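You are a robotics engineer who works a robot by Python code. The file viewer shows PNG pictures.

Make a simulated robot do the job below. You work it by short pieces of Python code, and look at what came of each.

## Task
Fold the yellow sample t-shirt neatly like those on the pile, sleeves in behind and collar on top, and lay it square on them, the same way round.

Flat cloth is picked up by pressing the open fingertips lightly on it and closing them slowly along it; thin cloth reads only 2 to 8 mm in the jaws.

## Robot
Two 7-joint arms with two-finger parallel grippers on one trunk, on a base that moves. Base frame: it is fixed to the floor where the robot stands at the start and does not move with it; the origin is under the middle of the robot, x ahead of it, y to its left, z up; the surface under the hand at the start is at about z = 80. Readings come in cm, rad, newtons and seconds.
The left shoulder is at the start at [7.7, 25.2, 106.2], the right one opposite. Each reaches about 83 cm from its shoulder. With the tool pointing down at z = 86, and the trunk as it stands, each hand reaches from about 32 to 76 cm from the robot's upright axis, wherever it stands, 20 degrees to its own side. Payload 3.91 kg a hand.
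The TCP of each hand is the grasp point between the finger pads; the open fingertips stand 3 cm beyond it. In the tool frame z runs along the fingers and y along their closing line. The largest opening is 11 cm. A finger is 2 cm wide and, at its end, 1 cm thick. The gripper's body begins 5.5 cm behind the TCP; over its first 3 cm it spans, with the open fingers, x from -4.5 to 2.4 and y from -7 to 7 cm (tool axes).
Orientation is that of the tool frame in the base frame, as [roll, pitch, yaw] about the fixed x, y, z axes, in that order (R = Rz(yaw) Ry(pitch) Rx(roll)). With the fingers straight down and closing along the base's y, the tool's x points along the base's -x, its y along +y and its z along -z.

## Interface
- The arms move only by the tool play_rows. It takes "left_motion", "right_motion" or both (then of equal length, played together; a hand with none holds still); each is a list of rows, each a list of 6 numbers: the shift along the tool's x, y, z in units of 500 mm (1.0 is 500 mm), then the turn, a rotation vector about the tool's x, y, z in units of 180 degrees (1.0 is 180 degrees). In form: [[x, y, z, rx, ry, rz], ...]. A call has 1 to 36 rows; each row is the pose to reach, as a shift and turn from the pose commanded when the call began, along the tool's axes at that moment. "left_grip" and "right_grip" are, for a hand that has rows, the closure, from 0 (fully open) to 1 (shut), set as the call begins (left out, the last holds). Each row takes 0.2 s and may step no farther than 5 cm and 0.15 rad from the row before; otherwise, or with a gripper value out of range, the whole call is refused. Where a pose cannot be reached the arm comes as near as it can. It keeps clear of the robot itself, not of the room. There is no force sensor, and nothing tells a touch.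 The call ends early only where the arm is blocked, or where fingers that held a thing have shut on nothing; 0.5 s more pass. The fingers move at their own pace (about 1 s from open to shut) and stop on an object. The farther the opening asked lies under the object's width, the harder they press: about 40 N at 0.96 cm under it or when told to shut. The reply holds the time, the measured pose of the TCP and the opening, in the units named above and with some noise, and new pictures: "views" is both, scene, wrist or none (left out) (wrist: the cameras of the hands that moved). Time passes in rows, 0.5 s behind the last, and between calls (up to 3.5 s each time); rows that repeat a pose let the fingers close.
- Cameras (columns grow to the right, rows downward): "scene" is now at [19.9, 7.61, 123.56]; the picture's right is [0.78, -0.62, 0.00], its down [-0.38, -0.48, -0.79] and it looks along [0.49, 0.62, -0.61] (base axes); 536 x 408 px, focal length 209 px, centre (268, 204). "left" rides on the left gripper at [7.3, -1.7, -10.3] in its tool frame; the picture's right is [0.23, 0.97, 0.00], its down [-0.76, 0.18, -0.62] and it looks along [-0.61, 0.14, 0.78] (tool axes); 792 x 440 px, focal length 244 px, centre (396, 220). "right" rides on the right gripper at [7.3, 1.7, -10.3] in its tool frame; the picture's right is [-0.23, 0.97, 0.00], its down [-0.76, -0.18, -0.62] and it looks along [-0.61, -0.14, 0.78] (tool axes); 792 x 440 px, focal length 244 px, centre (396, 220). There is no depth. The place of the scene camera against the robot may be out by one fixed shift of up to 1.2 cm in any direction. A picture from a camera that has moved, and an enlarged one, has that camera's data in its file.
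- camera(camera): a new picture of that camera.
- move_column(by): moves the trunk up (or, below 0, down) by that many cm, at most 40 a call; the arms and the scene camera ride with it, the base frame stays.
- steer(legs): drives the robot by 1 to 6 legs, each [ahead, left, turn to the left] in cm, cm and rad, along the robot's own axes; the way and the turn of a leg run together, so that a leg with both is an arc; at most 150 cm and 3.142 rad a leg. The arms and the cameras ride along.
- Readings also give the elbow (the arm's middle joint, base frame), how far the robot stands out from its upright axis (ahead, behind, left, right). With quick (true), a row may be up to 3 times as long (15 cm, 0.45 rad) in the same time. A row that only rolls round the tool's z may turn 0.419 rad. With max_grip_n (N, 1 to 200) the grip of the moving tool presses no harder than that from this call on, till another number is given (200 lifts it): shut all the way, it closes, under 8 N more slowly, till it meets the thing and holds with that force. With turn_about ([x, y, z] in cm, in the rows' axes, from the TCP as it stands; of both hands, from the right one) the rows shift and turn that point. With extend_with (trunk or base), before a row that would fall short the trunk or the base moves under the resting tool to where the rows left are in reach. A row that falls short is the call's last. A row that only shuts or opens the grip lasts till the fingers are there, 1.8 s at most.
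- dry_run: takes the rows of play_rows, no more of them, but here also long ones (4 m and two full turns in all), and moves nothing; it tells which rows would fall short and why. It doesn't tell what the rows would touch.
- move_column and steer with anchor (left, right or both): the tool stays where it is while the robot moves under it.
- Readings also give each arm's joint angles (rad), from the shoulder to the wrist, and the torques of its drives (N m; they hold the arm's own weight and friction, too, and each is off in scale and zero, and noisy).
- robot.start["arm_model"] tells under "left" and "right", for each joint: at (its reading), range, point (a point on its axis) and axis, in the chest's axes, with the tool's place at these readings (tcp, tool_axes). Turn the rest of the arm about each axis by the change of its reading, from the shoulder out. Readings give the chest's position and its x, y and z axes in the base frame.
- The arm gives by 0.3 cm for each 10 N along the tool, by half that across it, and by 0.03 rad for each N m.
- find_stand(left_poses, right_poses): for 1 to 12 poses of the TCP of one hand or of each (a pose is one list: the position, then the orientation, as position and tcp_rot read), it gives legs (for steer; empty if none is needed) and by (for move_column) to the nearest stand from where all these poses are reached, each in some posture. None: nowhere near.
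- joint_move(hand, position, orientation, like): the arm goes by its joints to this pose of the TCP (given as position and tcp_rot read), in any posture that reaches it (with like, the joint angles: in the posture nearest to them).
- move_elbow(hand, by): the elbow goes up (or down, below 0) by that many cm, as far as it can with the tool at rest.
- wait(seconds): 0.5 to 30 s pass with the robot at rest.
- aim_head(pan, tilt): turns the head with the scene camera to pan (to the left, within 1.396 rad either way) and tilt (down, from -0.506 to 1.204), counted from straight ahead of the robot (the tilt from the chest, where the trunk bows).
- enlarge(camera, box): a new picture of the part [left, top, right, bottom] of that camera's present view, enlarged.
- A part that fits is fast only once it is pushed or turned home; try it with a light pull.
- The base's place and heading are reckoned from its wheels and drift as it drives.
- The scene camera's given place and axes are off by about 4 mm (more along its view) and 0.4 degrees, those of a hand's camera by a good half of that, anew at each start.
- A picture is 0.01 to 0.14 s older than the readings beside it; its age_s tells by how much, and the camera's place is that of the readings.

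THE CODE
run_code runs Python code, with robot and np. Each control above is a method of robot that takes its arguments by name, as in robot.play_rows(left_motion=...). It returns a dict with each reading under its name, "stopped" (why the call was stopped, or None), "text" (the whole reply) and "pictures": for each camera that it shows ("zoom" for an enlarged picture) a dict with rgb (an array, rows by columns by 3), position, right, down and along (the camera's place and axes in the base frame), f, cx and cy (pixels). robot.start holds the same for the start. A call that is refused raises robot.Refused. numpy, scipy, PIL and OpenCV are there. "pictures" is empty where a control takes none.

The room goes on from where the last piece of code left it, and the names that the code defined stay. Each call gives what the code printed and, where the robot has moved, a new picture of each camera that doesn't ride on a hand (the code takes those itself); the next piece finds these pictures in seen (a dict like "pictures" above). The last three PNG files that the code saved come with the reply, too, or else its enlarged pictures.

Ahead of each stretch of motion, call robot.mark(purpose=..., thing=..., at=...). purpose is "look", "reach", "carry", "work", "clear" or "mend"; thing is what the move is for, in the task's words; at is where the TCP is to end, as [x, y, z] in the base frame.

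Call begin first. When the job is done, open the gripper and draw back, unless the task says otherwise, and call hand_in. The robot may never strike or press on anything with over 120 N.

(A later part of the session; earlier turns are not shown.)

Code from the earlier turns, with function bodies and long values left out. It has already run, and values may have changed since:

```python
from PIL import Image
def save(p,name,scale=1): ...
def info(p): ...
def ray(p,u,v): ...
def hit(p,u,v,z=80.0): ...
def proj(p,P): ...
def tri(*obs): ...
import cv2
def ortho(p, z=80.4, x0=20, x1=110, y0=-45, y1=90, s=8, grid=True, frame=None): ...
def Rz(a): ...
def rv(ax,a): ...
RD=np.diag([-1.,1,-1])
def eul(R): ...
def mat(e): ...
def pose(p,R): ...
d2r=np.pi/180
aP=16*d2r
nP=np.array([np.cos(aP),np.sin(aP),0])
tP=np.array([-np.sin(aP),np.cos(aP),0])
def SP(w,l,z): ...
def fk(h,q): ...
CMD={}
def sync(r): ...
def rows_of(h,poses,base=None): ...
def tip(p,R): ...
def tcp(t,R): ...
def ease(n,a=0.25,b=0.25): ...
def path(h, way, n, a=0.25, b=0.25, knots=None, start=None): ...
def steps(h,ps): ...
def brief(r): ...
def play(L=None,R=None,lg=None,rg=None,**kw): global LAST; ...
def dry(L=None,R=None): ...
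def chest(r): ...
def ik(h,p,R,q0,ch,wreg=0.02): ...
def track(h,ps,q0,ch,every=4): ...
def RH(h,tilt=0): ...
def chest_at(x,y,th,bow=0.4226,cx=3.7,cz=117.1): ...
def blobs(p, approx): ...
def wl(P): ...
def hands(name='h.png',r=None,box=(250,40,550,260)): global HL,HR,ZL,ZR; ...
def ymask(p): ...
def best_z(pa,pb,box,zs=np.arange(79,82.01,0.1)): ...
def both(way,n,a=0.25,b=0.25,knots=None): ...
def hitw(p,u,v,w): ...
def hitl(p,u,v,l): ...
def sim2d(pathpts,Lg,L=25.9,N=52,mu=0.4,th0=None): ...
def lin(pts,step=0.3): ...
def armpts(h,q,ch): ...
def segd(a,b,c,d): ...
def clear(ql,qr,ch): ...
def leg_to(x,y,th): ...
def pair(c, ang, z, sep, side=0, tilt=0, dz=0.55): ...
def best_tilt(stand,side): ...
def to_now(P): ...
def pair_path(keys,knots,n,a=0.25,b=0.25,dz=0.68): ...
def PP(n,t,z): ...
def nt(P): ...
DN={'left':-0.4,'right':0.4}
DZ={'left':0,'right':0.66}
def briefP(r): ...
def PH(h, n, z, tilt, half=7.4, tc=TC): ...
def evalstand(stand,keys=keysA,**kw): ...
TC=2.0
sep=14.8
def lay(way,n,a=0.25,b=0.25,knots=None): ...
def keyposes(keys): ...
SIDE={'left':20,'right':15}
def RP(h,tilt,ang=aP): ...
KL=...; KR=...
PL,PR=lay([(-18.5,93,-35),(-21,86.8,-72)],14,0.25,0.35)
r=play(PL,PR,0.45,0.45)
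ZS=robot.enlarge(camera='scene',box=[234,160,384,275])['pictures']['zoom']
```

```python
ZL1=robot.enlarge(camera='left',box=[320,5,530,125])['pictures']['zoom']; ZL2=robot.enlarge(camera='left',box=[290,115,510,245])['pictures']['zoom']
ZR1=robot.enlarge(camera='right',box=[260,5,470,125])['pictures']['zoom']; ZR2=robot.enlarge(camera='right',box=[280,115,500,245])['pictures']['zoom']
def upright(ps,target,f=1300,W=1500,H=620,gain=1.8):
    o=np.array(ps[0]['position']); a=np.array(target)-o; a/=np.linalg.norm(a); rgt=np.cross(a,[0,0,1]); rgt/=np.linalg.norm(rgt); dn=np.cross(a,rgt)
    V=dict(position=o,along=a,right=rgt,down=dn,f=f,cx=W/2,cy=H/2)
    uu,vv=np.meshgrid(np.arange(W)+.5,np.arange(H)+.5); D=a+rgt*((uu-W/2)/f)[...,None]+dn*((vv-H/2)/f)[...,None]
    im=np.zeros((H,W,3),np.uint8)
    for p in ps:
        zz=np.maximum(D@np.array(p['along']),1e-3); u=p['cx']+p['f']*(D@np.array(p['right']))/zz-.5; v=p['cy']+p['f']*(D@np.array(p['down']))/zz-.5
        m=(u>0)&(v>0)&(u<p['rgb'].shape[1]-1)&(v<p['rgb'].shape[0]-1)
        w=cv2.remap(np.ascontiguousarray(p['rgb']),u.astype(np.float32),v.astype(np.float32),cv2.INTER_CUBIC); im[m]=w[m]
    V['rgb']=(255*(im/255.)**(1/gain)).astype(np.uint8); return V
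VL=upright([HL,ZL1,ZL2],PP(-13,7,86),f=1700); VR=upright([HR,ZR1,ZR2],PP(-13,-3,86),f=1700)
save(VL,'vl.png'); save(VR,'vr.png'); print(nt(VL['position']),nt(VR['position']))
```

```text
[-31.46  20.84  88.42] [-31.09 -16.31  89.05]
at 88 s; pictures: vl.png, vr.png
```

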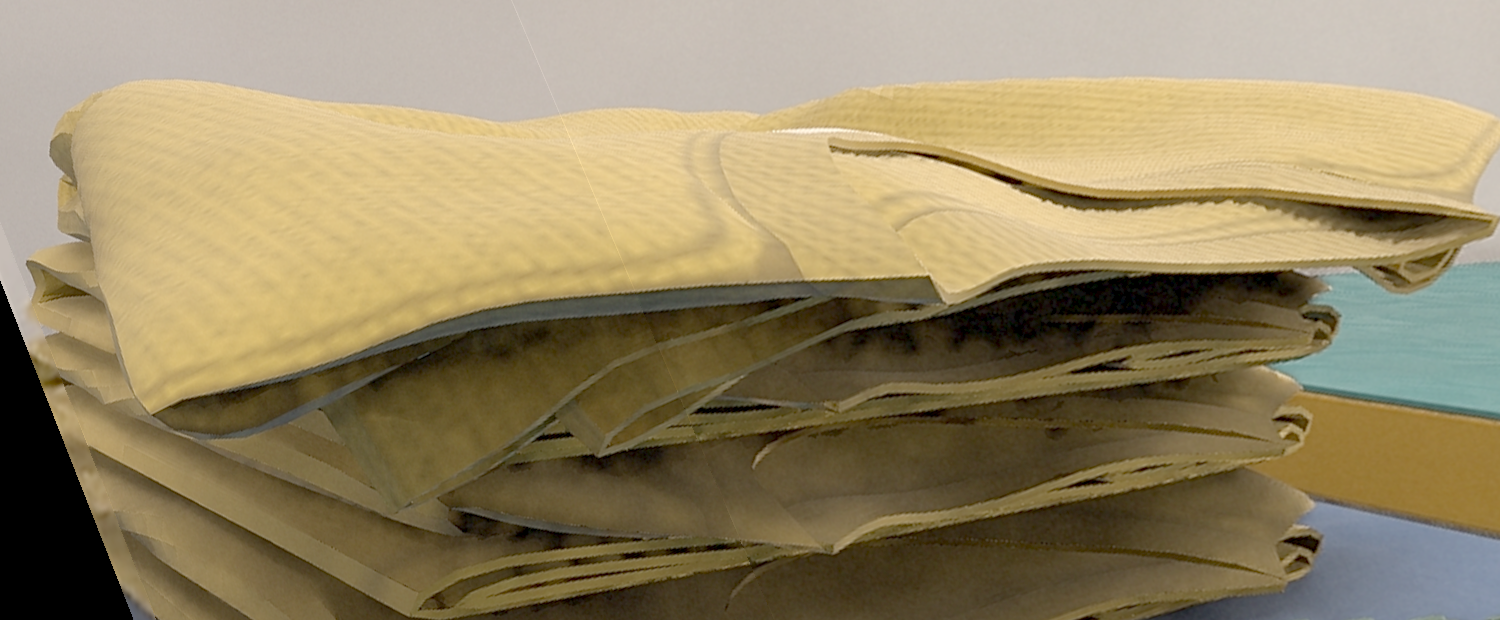

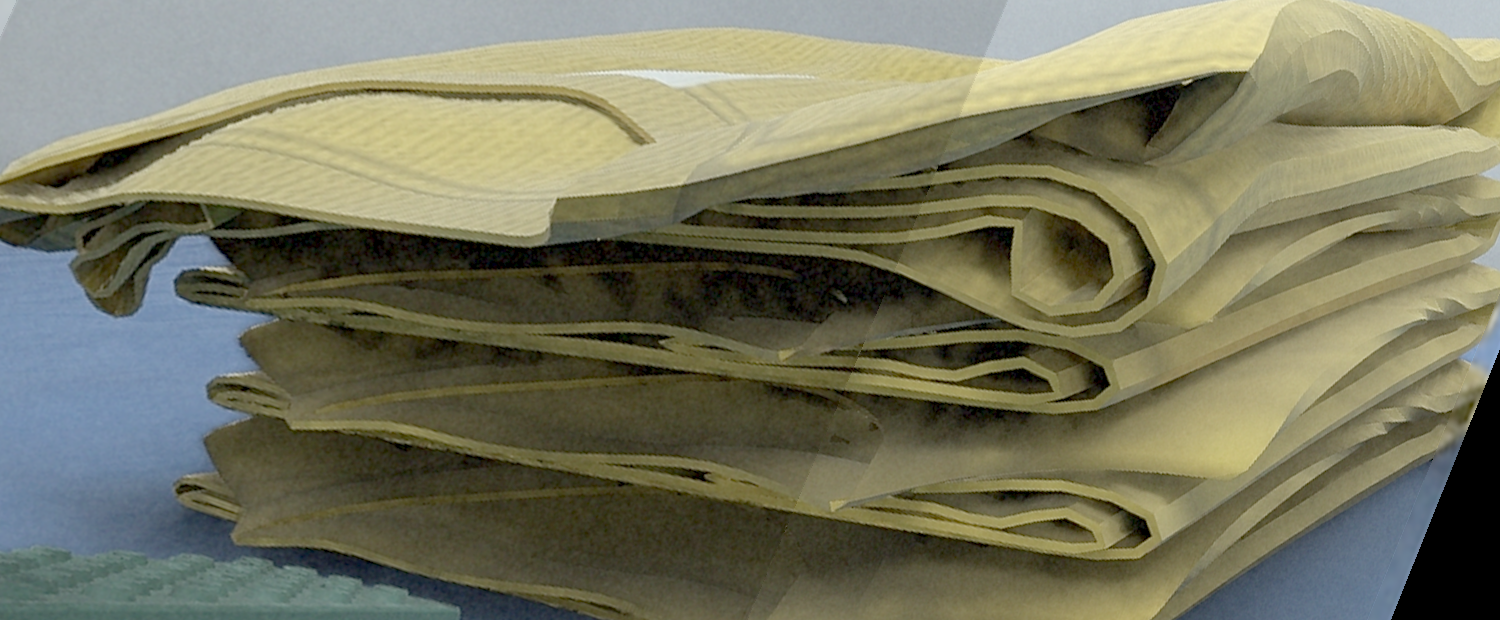

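```python
for nm,a,b in [('my colL',(945,300),(-2,190)),('my colR',(1497,225),(548,240)),('pile1 colL',(838,408),(248,300)),('pile1 colR',(1300,345),(783,357)),('pile2 colL',(833,550),(292,427)),('pile2 colR',(1278,452),(833,508)),
   ('my hemR bottom',(1405,292),(1080,335)),('my hemR outer',(1455,255),(1165,270)),('my hemL outer',(400,508),(120,315)),('my hemL inner',(603,455),(100,298)),('pile1 hemR',(1337,325),(1112,385)),('pile2 hemL',(418,610),(208,395)),('my shR',(1500,135),(1250,65))]:
    X,e=tri((VL,*a),(VR,*b)); print(nm,nt(X),e)
for nm,a,b,c in [('my colL',(945,300),(-2,190),(456,606)),('my colR',(1497,225),(548,240),(765,537))]:
    X,e=tri((VL,*a),(VR,*b)); print(nm,nt(hit(ZS,c[0]/2,c[1]/2,X[2])))
print('shL',nt(tri((VL,152,412),(ZS,222/2,568/2))[0]),'shR',nt(tri((VR,1250,65),(ZS,893/2,402/2))[0]))
```

```text
my colL [-17.44   7.62  86.98] [array([ -2.9, -39.7]), array([-2. , 30.2])]
my colR [-17.63  -3.67  87.17] [array([ -0.7, -10.2]), array([-0.8, 14.4])]
pile1 colL [-14.04   6.37  85.12] [array([ -3.7, -29.6]), array([-3.3, 24.5])]
pile1 colR [-13.87  -4.1   85.18] [array([ -3.2, -23.5]), array([-3.9, 32.1])]
pile2 colL [-13.54   6.06  83.01] [array([ -5.2, -27.2]), array([-5. , 22.8])]
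pile2 colR [-13.23  -4.41  83.16] [array([ -4.8, -21.8]), array([-5.2, 29.9])]
my hemR bottom [-13.42  -7.95  85.79] [array([ -2.1, -19.2]), array([-3.1, 31.4])]
my hemR outer [-13.73  -9.08  86.55] [array([ -1.5, -23.9]), array([-3.6, 41.7])]
my hemL outer [-12.64  12.09  84.26] [array([ -3.9, -31.9]), array([-3.3, 20.4])]
my hemL inner [-14.24  10.19  84.92] [array([ -3.8, -30.3]), array([-3.1, 20.8])]
pile1 hemR [-12.11  -7.77  85.03] [array([ -2.2, -17. ]), array([-2.9, 27. ])]
pile2 hemL [-11.38  11.3   82.6 ] [array([ -4.7, -31.9]), array([-4.6, 21.3])]
my shR [-14.02 -10.05  88.78] [array([  1.2, -22.1]), array([-1.8, 41.4])]
my colL [-17.42   7.22  86.98]
my colR [-17.31  -4.44  87.17]
shL [-13.05  14.87  85.38] shR [-14.24 -10.28  89.31]
at 88 s; pictures: none, as the robot has not moved
```

```python
SIDE.update(left=20,right=10)
def HP(h,n,t,z,tilt): return (PP(n,t,z),RP(h,tilt))
PL=path('left',[HP('left',-15.3,9.3,87.1,-72)],7,0.3,0.5)
PR=path('right',[HP('right',-14.6,-6.3,87.9,-72)],7,0.3,0.5)
KL,KR=keyposes([(-12,87.3,-72),(-3,100,-55),(8,108,-45),(0,100,-55),(-11,88.8,-62),(-19,91,-60)])
dry(PL+KL,PR+KR)
VL0,VR0=VL,VR
r=play(PL,PR,0.3,0.42); briefP(r)
def endviews(n0=-13,z0=86,f=1300,tl=8,tr=-5):
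    global VL,VR,HL,HR
    HL=robot.camera(camera='left')['pictures']['left']; HR=robot.camera(camera='right')['pictures']['right']
    a=[robot.enlarge(camera='left',box=b)['pictures']['zoom'] for b in ([280,0,520,135],[280,120,520,255])]
    b=[robot.enlarge(camera='right',box=b)['pictures']['zoom'] for b in ([270,0,510,135],[270,120,510,255])]
    VL=upright([HL]+a,PP(n0,tl,z0),f=f,H=760); VR=upright([HR]+b,PP(n0,tr,z0+0.6),f=f,H=760)
    save(VL,'vl.png'); save(VR,'vr.png')
endviews()
ZS=robot.enlarge(camera='scene',box=[234,160,384,275])['pictures']['zoom']; save(ZS,'s.png',2)
```

```text
every row is in reach
t 89.4 None
left [-15.3    9.31  87.16] err [0.   0.   0.06] open 7.73 [1.674, 0.068, -2.056, 1.951, -0.113, -1.784, 0.518]
right [-14.63  -6.36  87.92] err [-0.01 -0.06  0.02] open 6.36 [1.084, 1.115, -1.318, 2.208, -0.436, -0.688, 0.03]
at 89 s; pictures: scene, vl.png, vr.png, s.png
```

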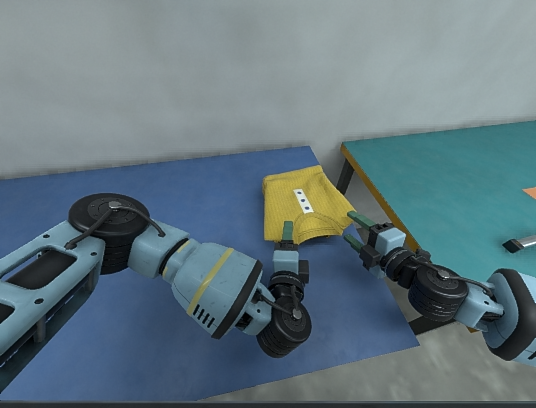

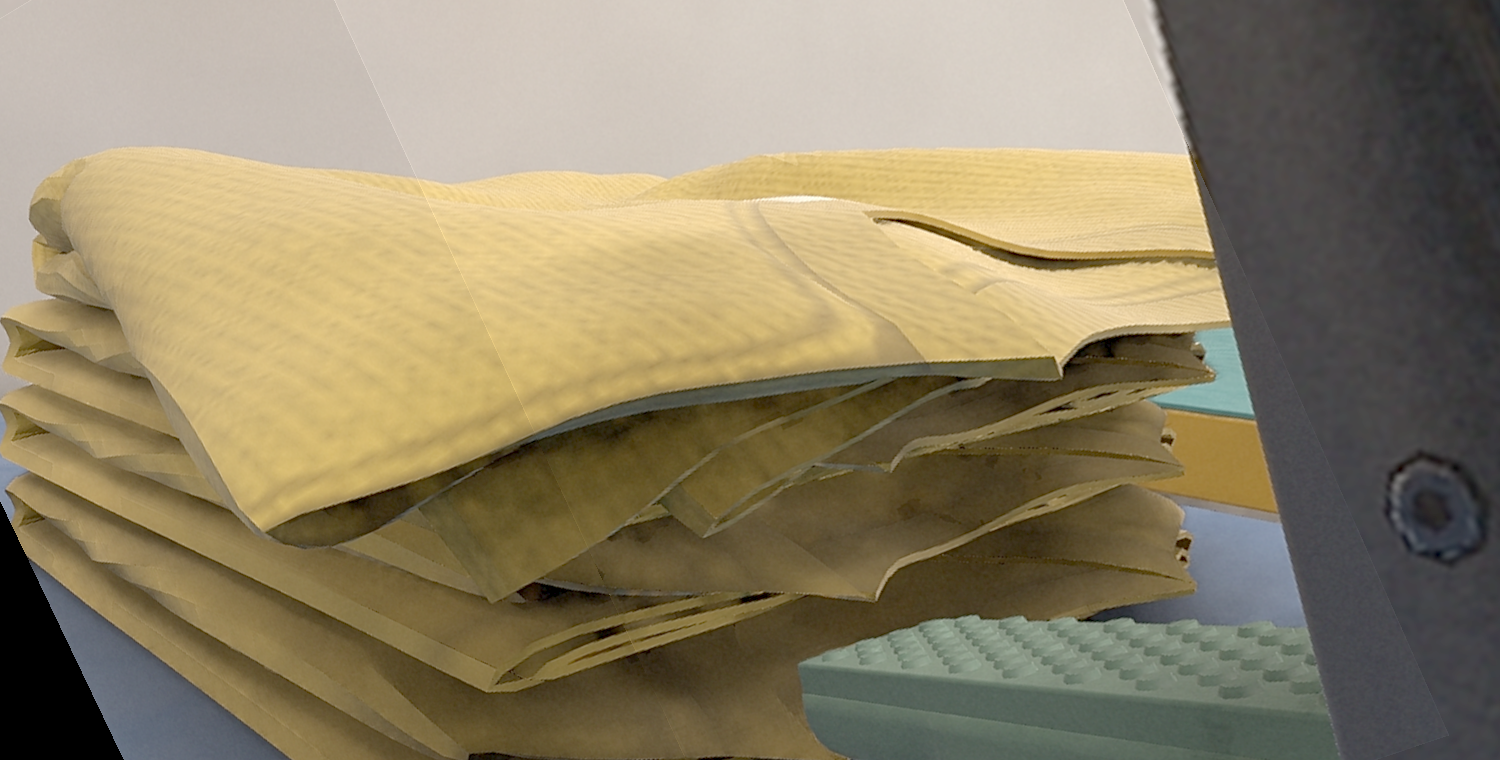

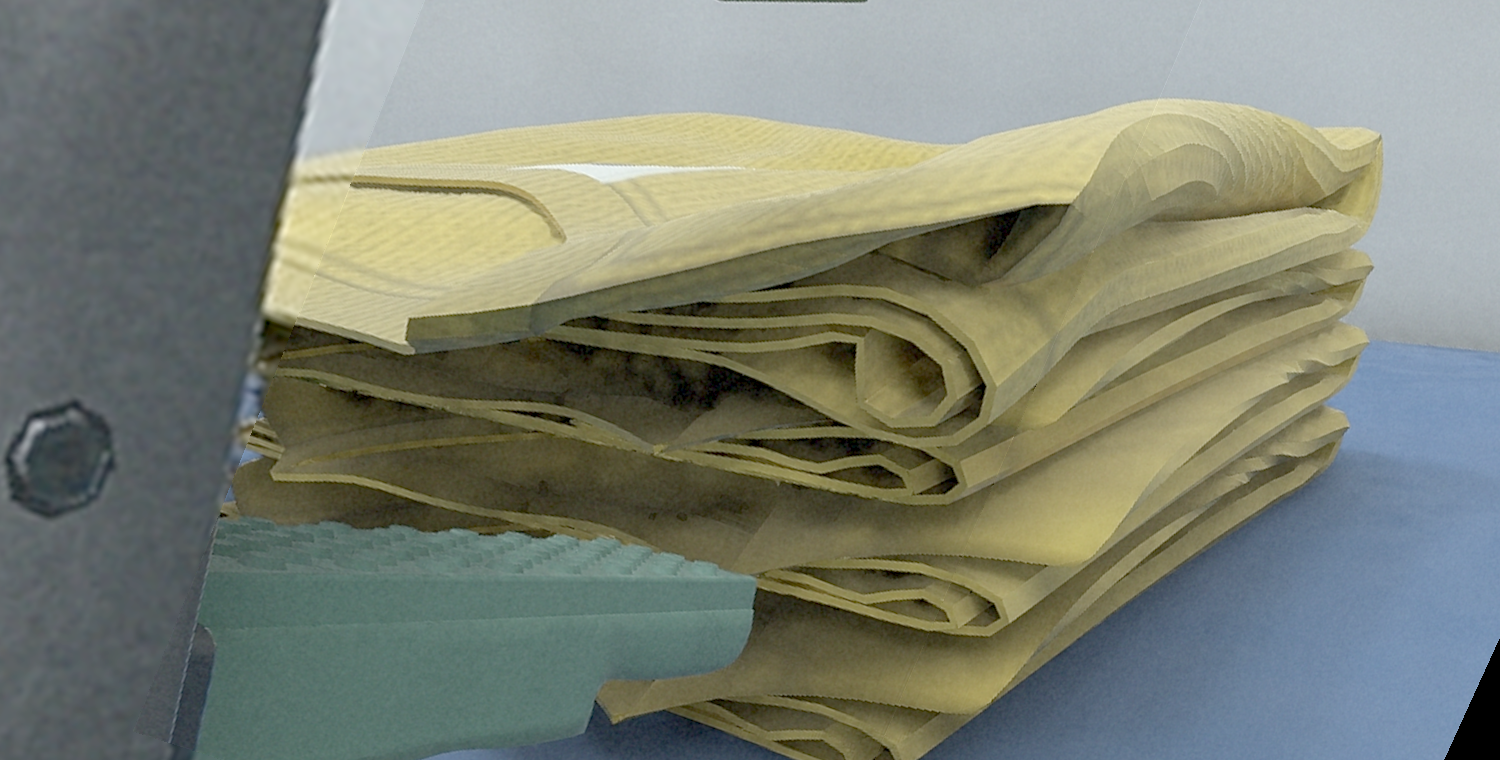

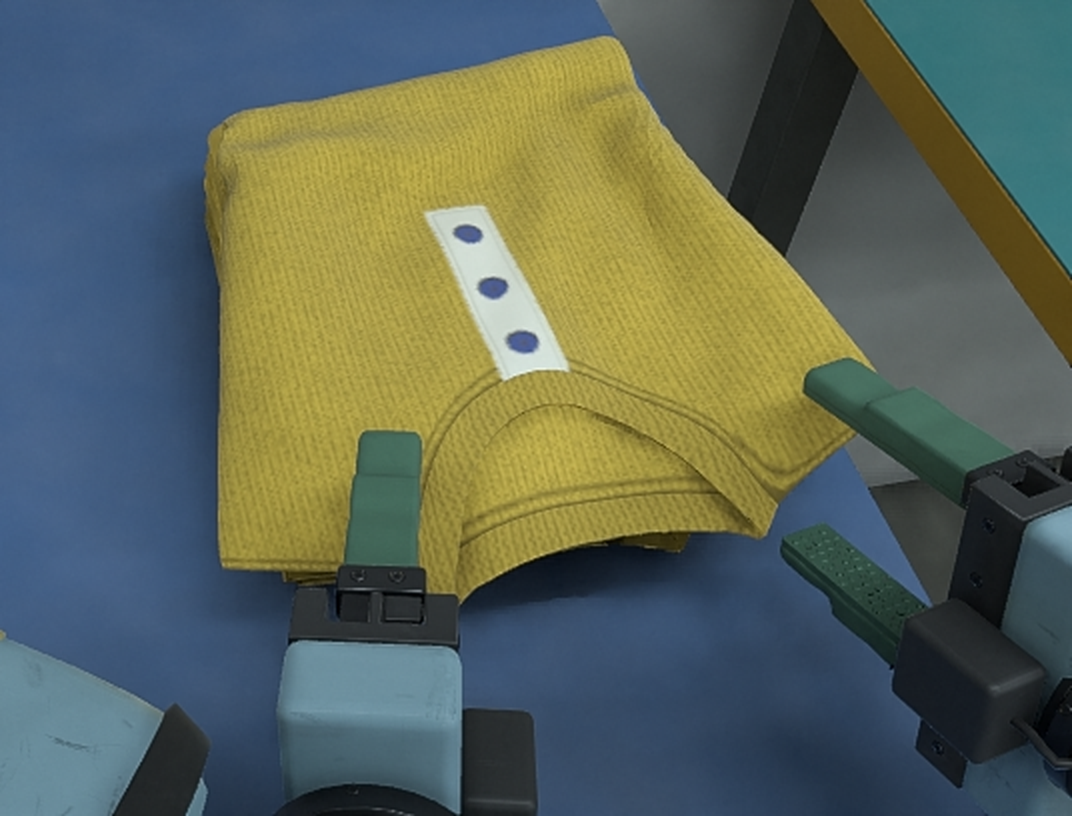

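```python
print('LEFT')
for nm,a,b in [('my colL',(945,300),(1061,379)),('pile1 colL',(838,408),(891,470)),('pile2 colL',(833,550),(876,600)),('hemL outer',(400,508),(494,601)),('hemL inner',(603,455),(707,536)),('hem flap kink',(610,366),(715,450)),('pile2 hemL',(418,610),(493,689)),('shL',(152,412),(267,536))]:
    X,e=tri((VL0,*a),(VL,*b)); print(nm,nt(X),e)
print('RIGHT')
for nm,a,b in [('my colR',(548,240),(409,350)),('pile1 colR',(783,357),(657,455)),('hemR outer',(1165,270),(999,390)),('hem inner loop',(1014,222),(858,337)),('hem inner loop2',(1014,288),(861,400)),('hem bottom kink',(940,282),(775,387)),('pile1 hemR',(1113,390),(965,485)),('pile2 hemR',(1160,540),(1008,620)),('shR',(1250,68),(1072,205))]:
    X,e=tri((VR0,*a),(VR,*b)); print(nm,nt(X),e)
for h,V,op in (('left',VL,7.73),('right',VR,6.36)):
    p=np.array(r[h+'_position']);R=mat(r[h+'_tcp_rot']); s=-1 if R[2,1]>0 else 1
    for dx in (0.85,-0.85):
        P=p+3*R[:,2]+s*op/2*R[:,1]+dx*R[:,0]; print(h,nt(P),proj(V,P).round(0),(proj(ZS,P)*2).round(0))
```

```text
LEFT
my colL [-17.77   7.88  86.54] [array([-0.6,  2.7]), array([ 0.5, -2.6])]
pile1 colL [-14.4    6.62  84.76] [array([-0.7,  2.4]), array([ 0.6, -2.3])]
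pile2 colL [-13.94   6.31  82.7 ] [array([-1.1,  2.7]), array([ 0.9, -2.6])]
hemL outer [-12.96  12.24  83.89] [array([-2.6,  4.2]), array([ 2.5, -4.5])]
hemL inner [-14.62  10.39  84.61] [array([-0.9,  2.2]), array([ 0.8, -2.3])]
hem flap kink [-14.72  10.35  85.66] [array([-1.1,  3.3]), array([ 1. , -3.3])]
pile2 hemL [-11.72  11.44  82.23] [array([-2.7,  3.7]), array([ 2.4, -3.9])]
shL [-14.12  15.48  85.54] [array([-2.9,  3.9]), array([ 3.1, -4.6])]
RIGHT
my colR [-17.11  -3.18  87.31] [array([-2. , -4.7]), array([2. , 4.5])]
pile1 colR [-14.06  -4.28  85.64] [array([-0.8, -1.1]), array([0.7, 1.1])]
hemR outer [-13.33  -8.91  86.98] [array([-2.3, -2.3]), array([2.2, 2.3])]
hem inner loop [-13.75  -7.25  87.47] [array([-2.1, -3. ]), array([1.9, 2.9])]
hem inner loop2 [-13.54  -7.18  86.68] [array([-1.7, -2. ]), array([1.5, 2. ])]
hem bottom kink [-14.76  -6.84  86.91] [array([-5.3, -8.6]), array([5. , 8.3])]
pile1 hemR [-11.47  -7.5   85.21] [array([-2.5, -2.3]), array([2.3, 2.2])]
pile2 hemR [-10.86  -7.91  83.21] [array([-3.6, -2.6]), array([3.3, 2.6])]
shR [-14.55 -10.24  89.18] [array([-1.5, -1.9]), array([1.5, 2. ])]
left [-16.21  10.11  83.39] [825. 660.] [360. 643.]
left [-16.76   8.51  83.57] [949. 622.] [407. 646.]
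right [-15.47  -7.2   84.85] [766. 590.] [793. 517.]
right [-15.76  -5.53  84.94] [639. 559.] [757. 530.]
at 89 s; pictures: none, as the robot has not moved
```

```python
PL=path('left',[HP('left',-13.25,9.3,87.1,-72)],4,0.4,0.5)
PR=path('right',[HP('right',-12.1,-6.35,87.9,-72)],4,0.4,0.5)
r=play(PL,PR); briefP(r)
r=play([CMD['left']],[CMD['right']],0.75,0.75); briefP(r)
endviews(z0=86.5)
```

```text
t 90.6 None
left [-13.31   9.29  87.15] err [-0.05 -0.03  0.05] open 7.73 [1.698, 0.089, -2.054, 1.922, -0.099, -1.724, 0.527]
right [-12.13  -6.34  87.91] err [-0.03 -0.01  0.01] open 6.36 [1.131, 1.063, -1.316, 2.14, -0.377, -0.661, -0.009]
t 91.3 None
left [-13.3    9.28  87.15] err [-0.04 -0.03  0.05] open 2.74 [1.698, 0.089, -2.054, 1.922, -0.099, -1.724, 0.525]
right [-12.15  -6.35  87.91] err [-0.04 -0.02  0.01] open 2.77 [1.131, 1.065, -1.316, 2.14, -0.377, -0.661, -0.009]
at 92 s; pictures: scene, vl.png, vr.png
```

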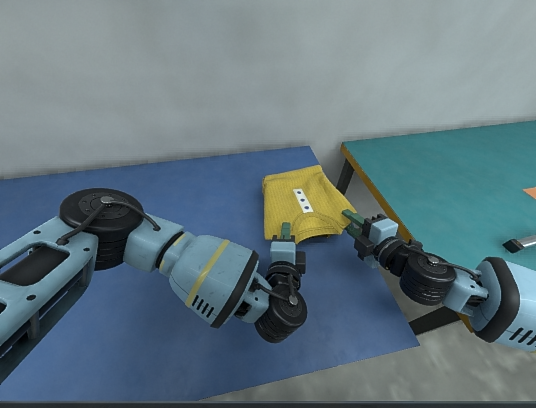

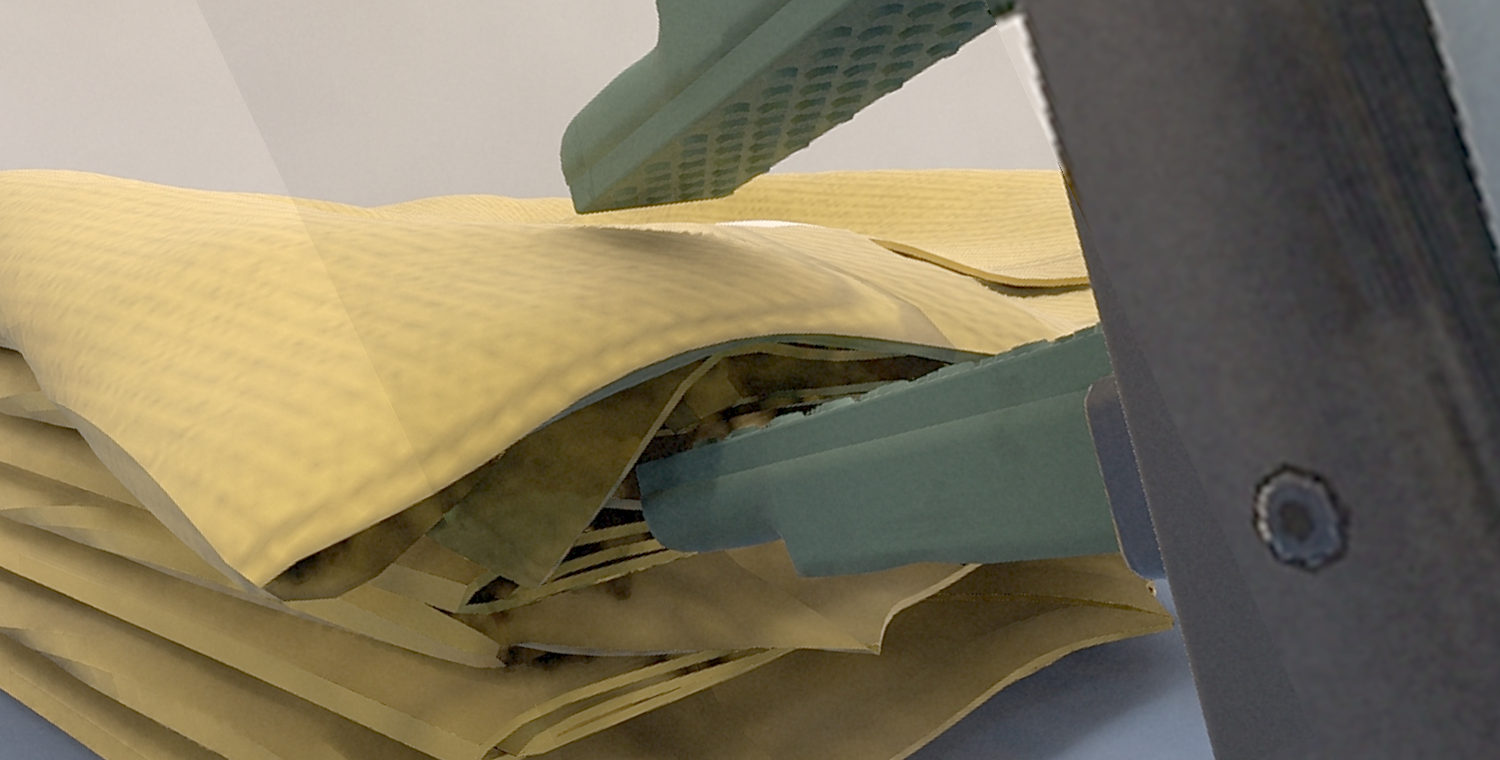

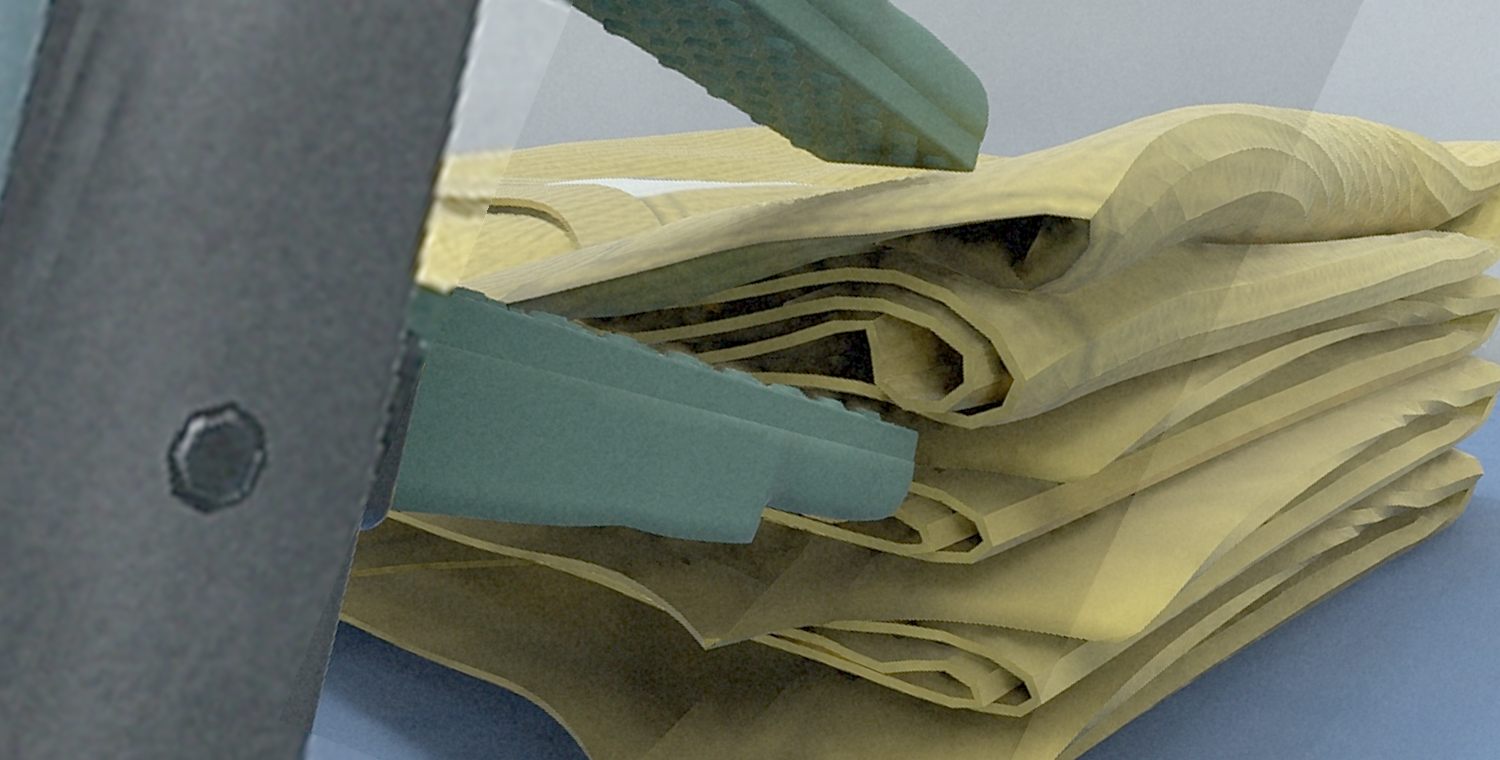

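```python
r=play([CMD['left']],[CMD['right']],1,1); briefP(r)
endviews(z0=86.8)
```

```text
t 96.7 None
left [-13.29   9.28  87.16] err [-0.03 -0.03  0.06] open 0.5 [1.7, 0.089, -2.054, 1.922, -0.099, -1.723, 0.525]
right [-12.13  -6.34  87.91] err [-0.03 -0.01  0.01] open 0.84 [1.131, 1.065, -1.316, 2.14, -0.377, -0.661, -0.009]
at 97 s; pictures: scene, vl.png, vr.png
```

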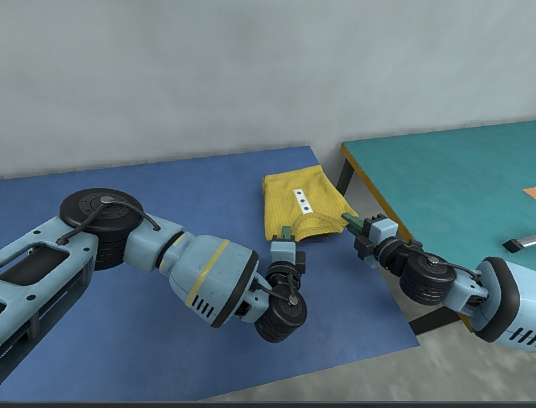

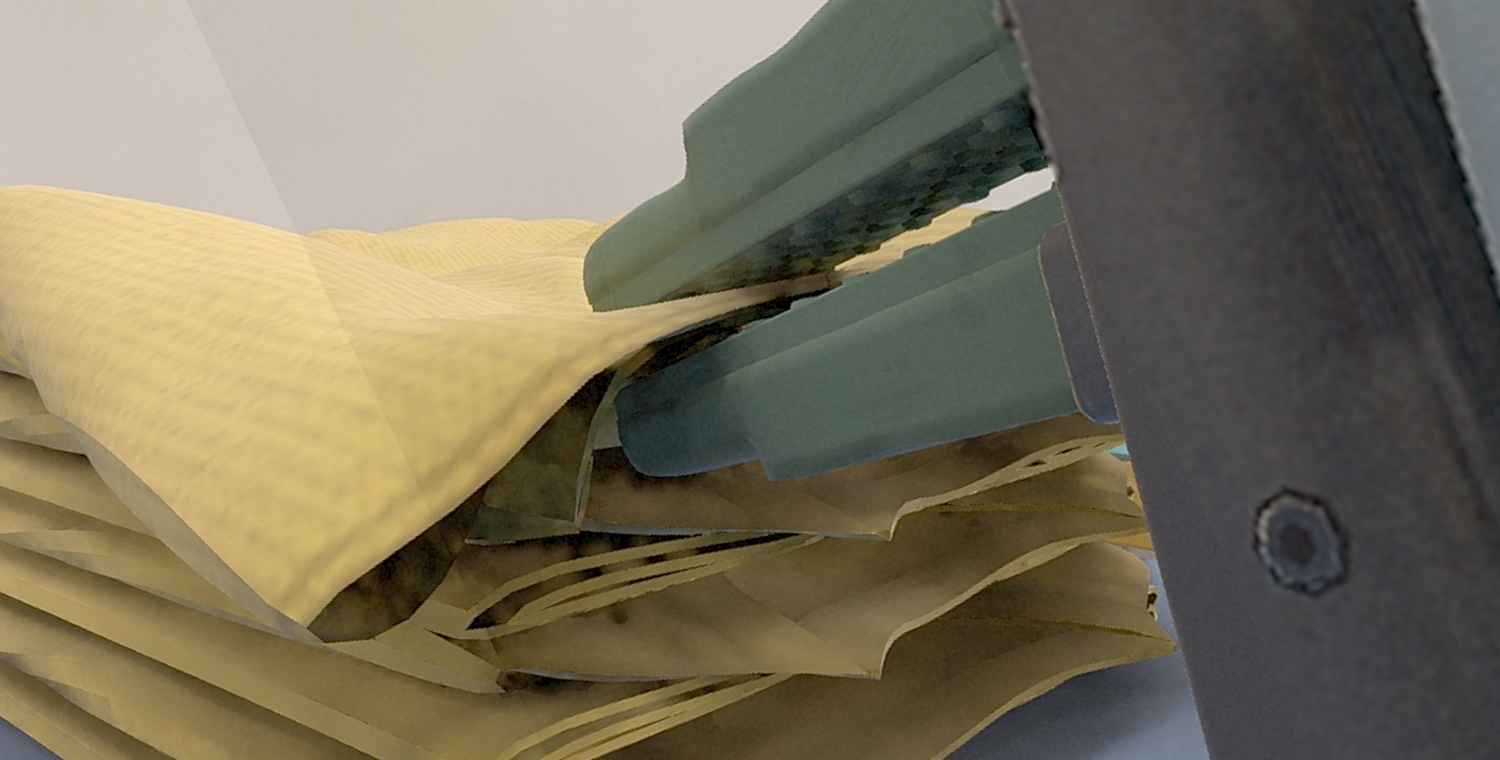

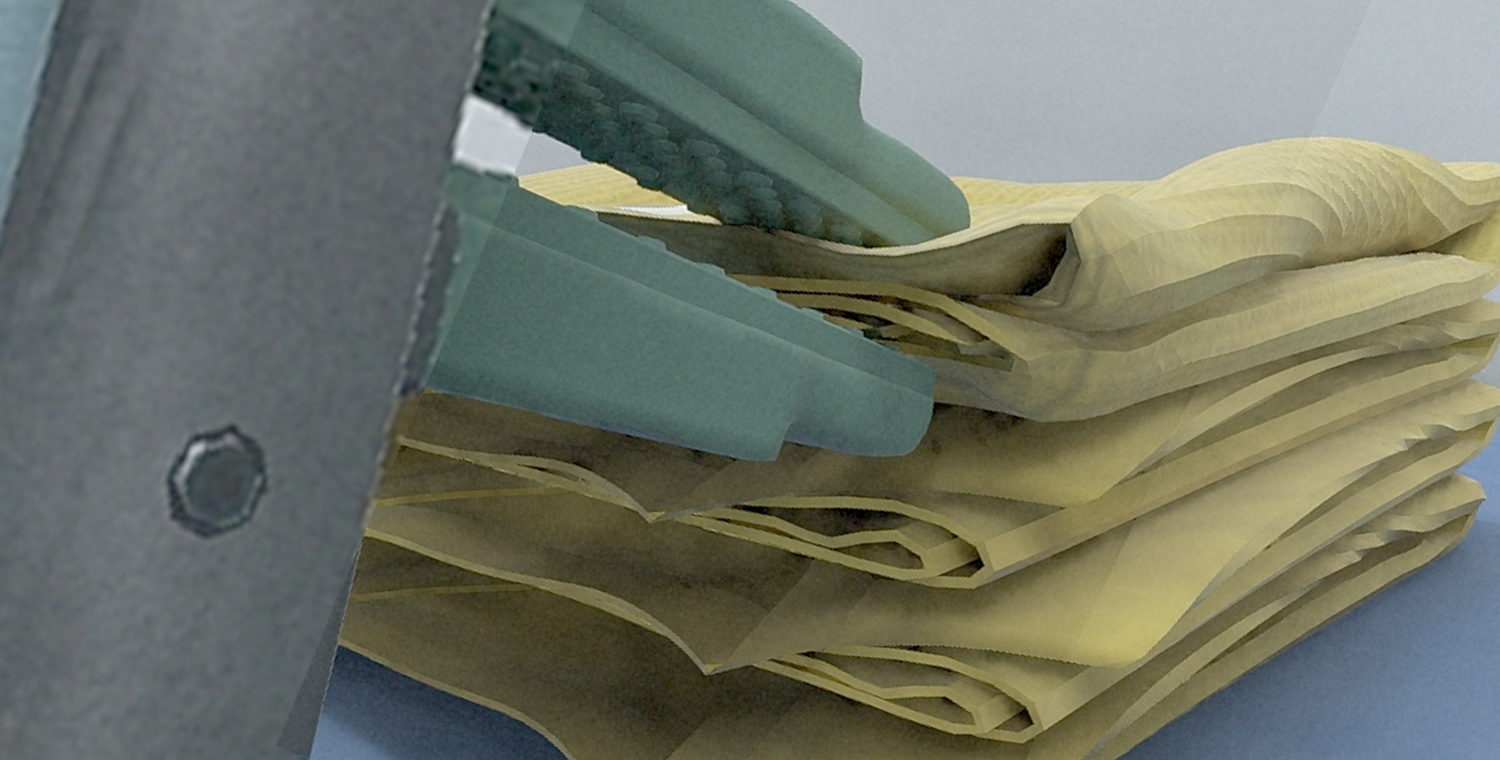

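```python
Za=robot.enlarge(camera='right',box=[325,125,457,198])['pictures']['zoom']
V=upright([HR,Za],PP(-12.6,-7.5,87.9),f=3200,H=900,gain=2.2); save(V,'za.png')
p=np.array(r['right_position']);R=mat(r['right_tcp_rot'])
for s in (1,-1):
  for dx in (1,-1): P=p+3*R[:,2]+s*0.42*R[:,1]+dx*R[:,0]; print(nt(P),proj(V,P).round(0))
ZS=robot.enlarge(camera='scene',box=[305,190,385,250])['pictures']['zoom']; save(ZS,'s.png',2)
```

```text
[-12.1   -7.33  87.45] [784. 530.]
[-12.43  -5.36  87.56] [414. 478.]
[-11.84  -7.33  88.25] [817. 352.]
[-12.17  -5.36  88.36] [447. 310.]
at 102 s; pictures: za.png, s.png
```

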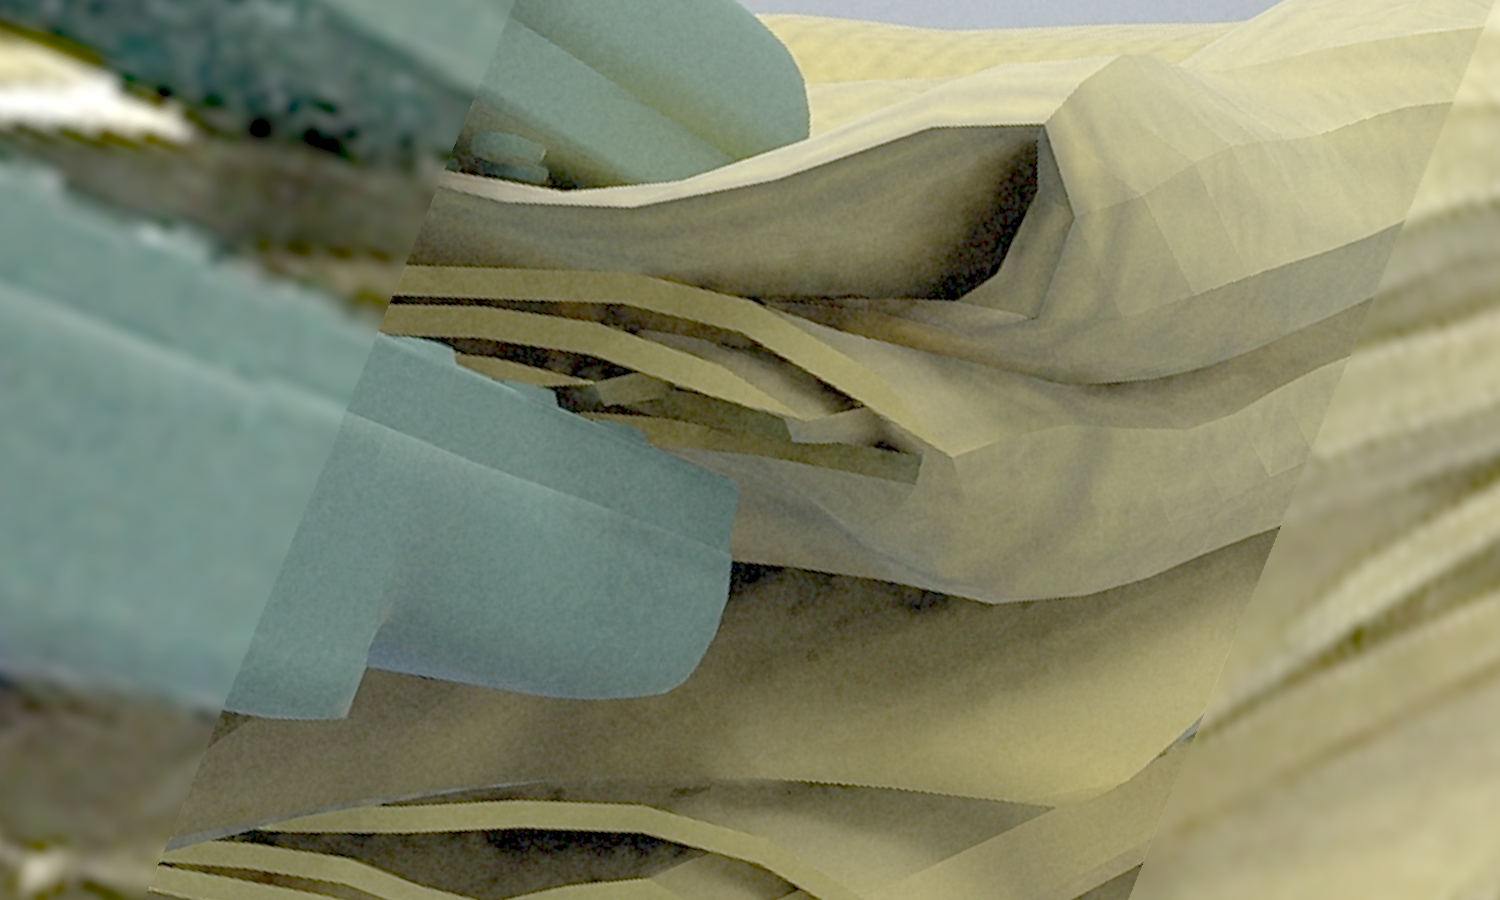

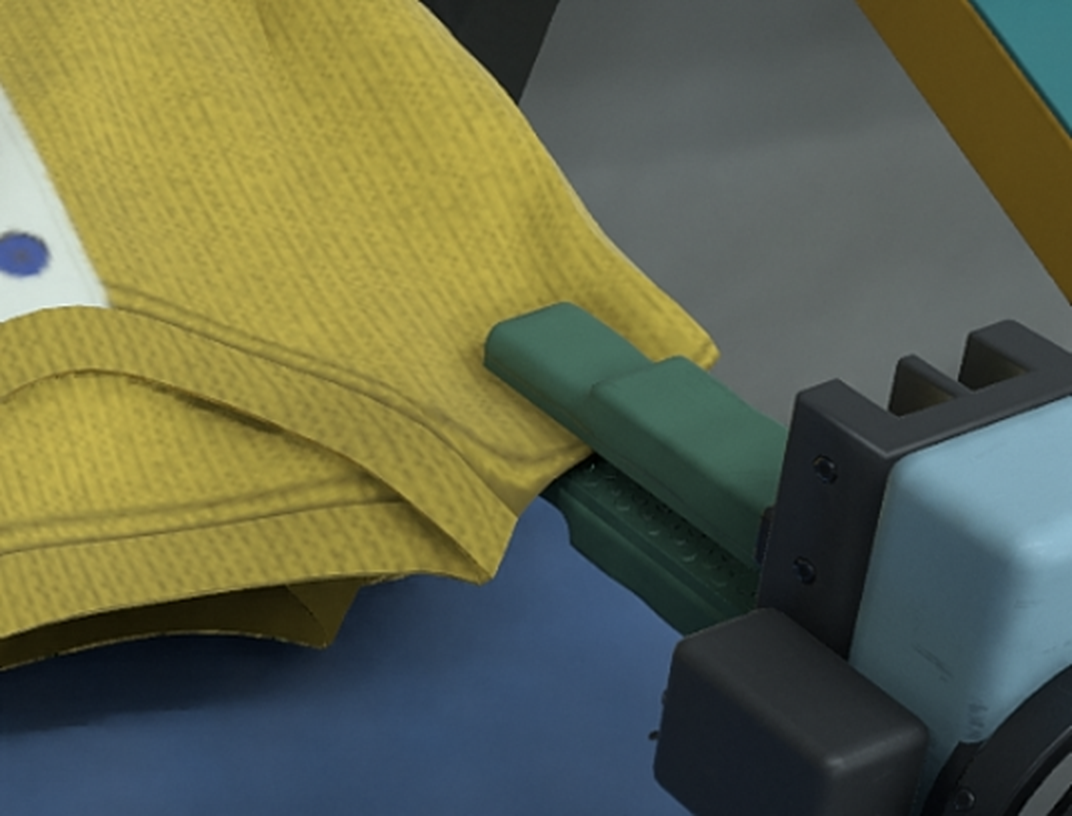

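```python
PR=[CMD['right']]+path('right',[HP('right',-12.15,-5.05,88.2,-72)],3)
r=play(None,PR,None,0.79)
r=play(None,[CMD['right']],None,1); briefP(r)
HR=robot.camera(camera='right')['pictures']['right']
Za=robot.enlarge(camera='right',box=[325,115,475,198])['pictures']['zoom']
V=upright([HR,Za],PP(-12.6,-6.8,88.1),f=2800,H=900,gain=2.2); save(V,'za.png')
ZS=robot.enlarge(camera='scene',box=[254,160,374,255])['pictures']['zoom']; save(ZS,'s.png',2)
```

```text
t 114.2 None
left [-13.29   9.3   87.16] err [-0.04 -0.02  0.06] open 0.5 [1.698, 0.089, -2.054, 1.922, -0.099, -1.724, 0.525]
right [-12.23  -5.07  88.21] err [-0.07 -0.04  0.02] open 0.7 [1.136, 1.038, -1.323, 2.161, -0.36, -0.703, -0.035]
at 114 s; pictures: scene, za.png, s.png
```

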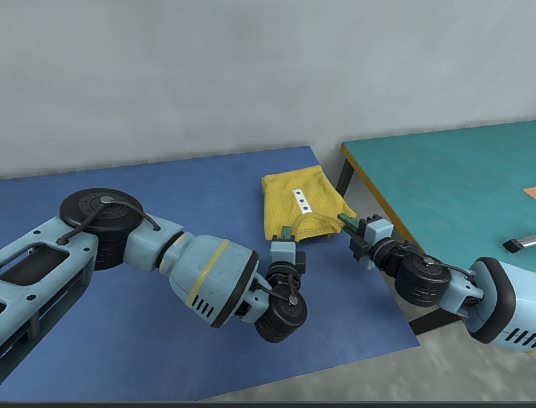

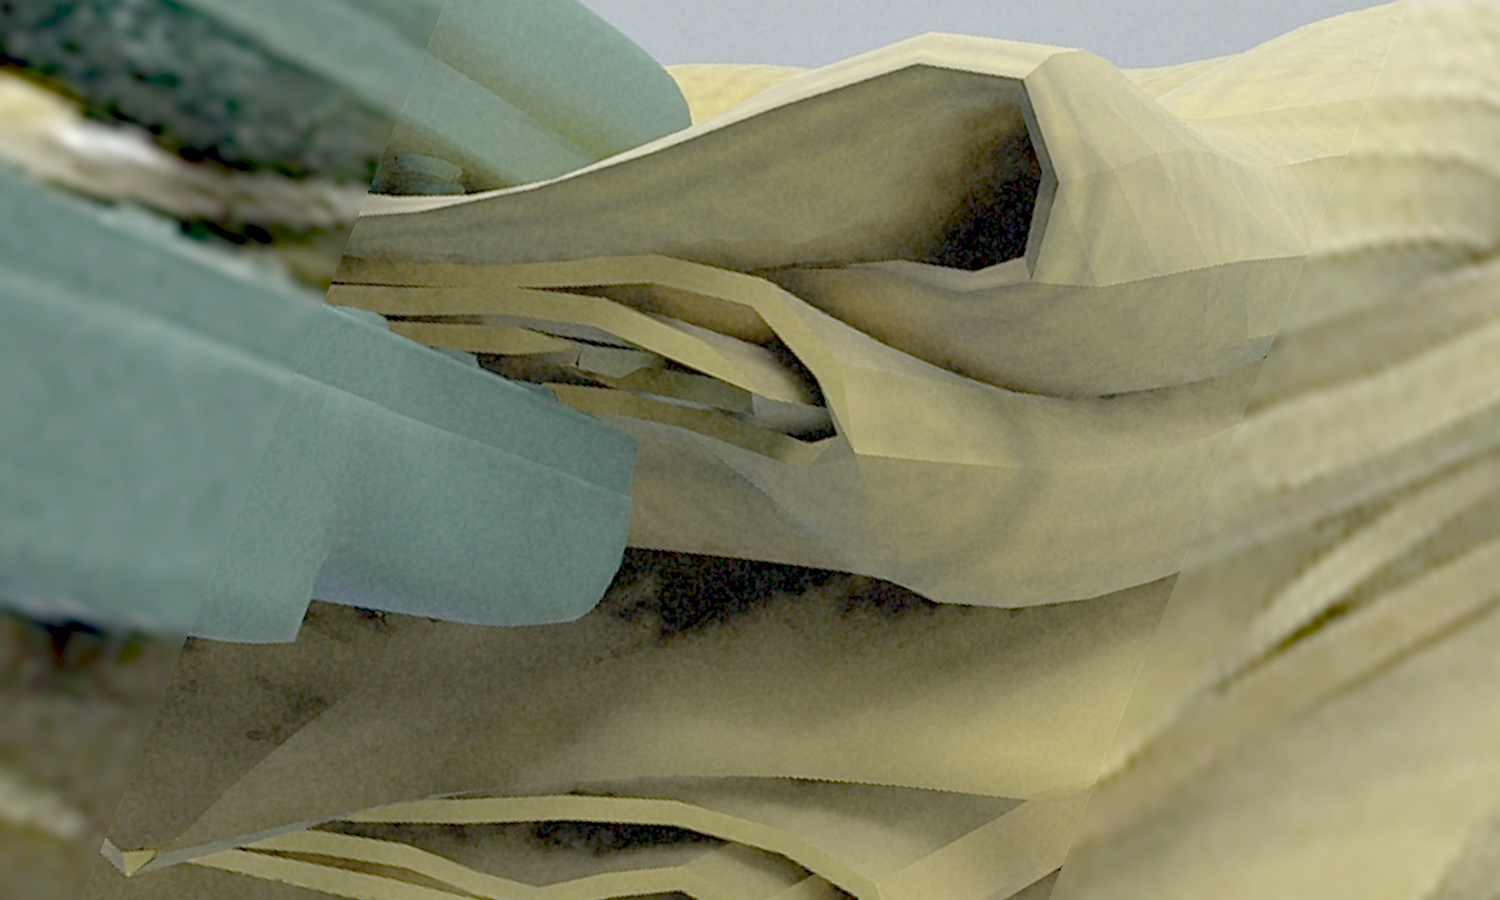

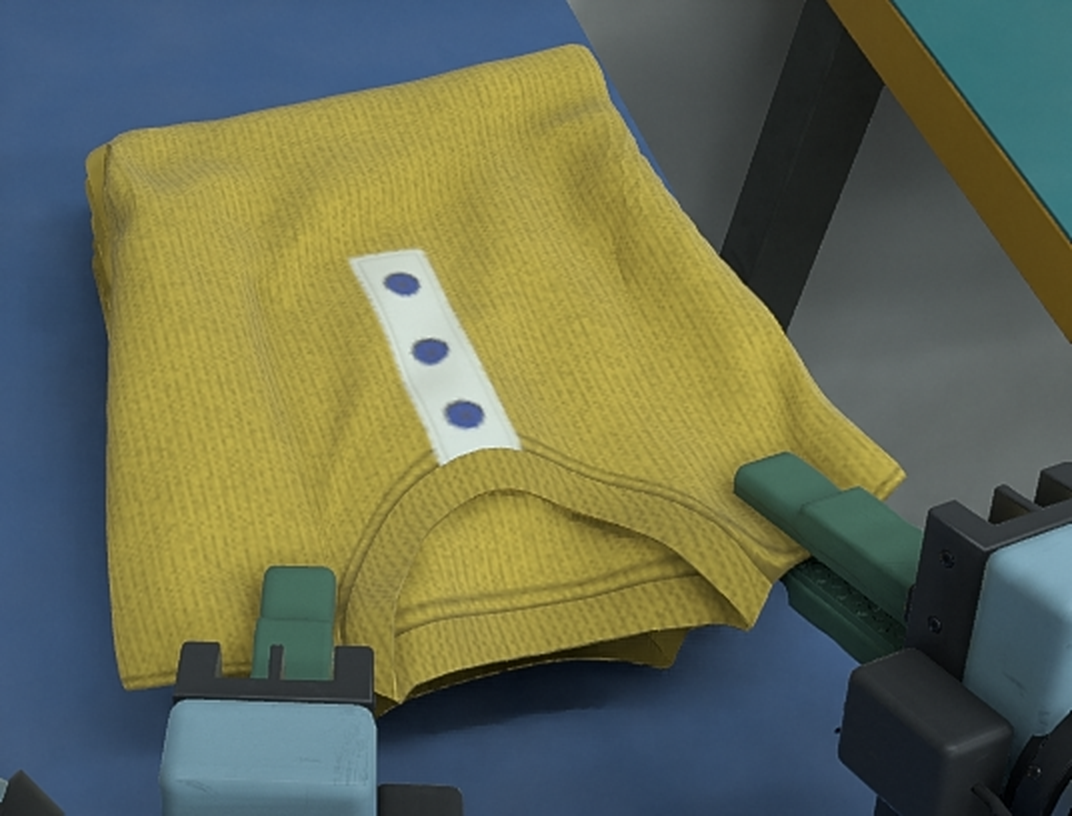

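```python
HO={'left':(-0.55,9.3,0.0),'right':(0.55,-5.85,0.75)}
def lay(way,n,a=0.25,b=0.25,knots=None,dt=0):
    return [path(h,[(PP(nn+HO[h][0],HO[h][1]+dt,z+HO[h][2]),RP(h,t)) for nn,z,t in way],n,a,b,knots) for h in ('left','right')]
for endn,tl in [(8,-25),(8,-32),(6,-25),(5,-20)]:
    PL,PR=lay([(-11,91,-66),(-2,100.5,-48),(endn-1.5,107,tl-6),(endn,110.5,tl)],18,0.25,0.3)
    print(endn,tl,steps('left',PL),steps('right',PR)); dry(PL,PR)
```

```text
8 -25 (np.float64(2.49), 0.063) (np.float64(2.48), 0.062)
every row is in reach
8 -32 (np.float64(2.41), 0.056) (np.float64(2.4), 0.056)
every row is in reach
6 -25 (np.float64(2.36), 0.071) (np.float64(2.36), 0.071)
every row is in reach
5 -20 (np.float64(2.38), 0.104) (np.float64(2.37), 0.103)
every row is in reach
at 114 s; pictures: scene
```

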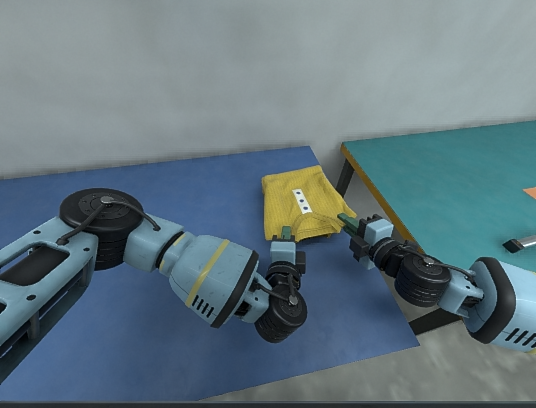

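```python
PL,PR=lay([(-11,91,-66),(-2,100.5,-48),(6,107,-31),(7.5,110.5,-24)],18,0.25,0.3)
dry(PL,PR)
robot.mark(purpose='mend',thing='yellow t-shirt: hang it collar up so the sleeves fall back in',at=[float(x) for x in PL[-1][0]])
r=play(PL,PR); briefP(r)
hands(box=(230,0,590,250))
S12=robot.camera(camera='scene')['pictures']['scene']
u,v=proj(S12,PP(8,1.7,99))
ZS=robot.enlarge(camera='scene',box=[int(u-80),int(v-60),int(u+80),int(v+60)])['pictures']['zoom']; save(ZS,'s.png',2)
```

```text
every row is in reach
t 118.5 None
left [  6.93   9.28 110.56] err [-0.02 -0.03  0.05] open 0.5 [2.126, 0.159, -1.358, 1.075, 1.353, -1.346, -0.494]
right [  8.03  -5.83 111.21] err [-0.02  0.02 -0.04] open 0.7 [2.161, 0.269, -1.358, 0.749, 1.559, -1.419, -1.34]
at 119 s; pictures: scene, h.png, s.png
```

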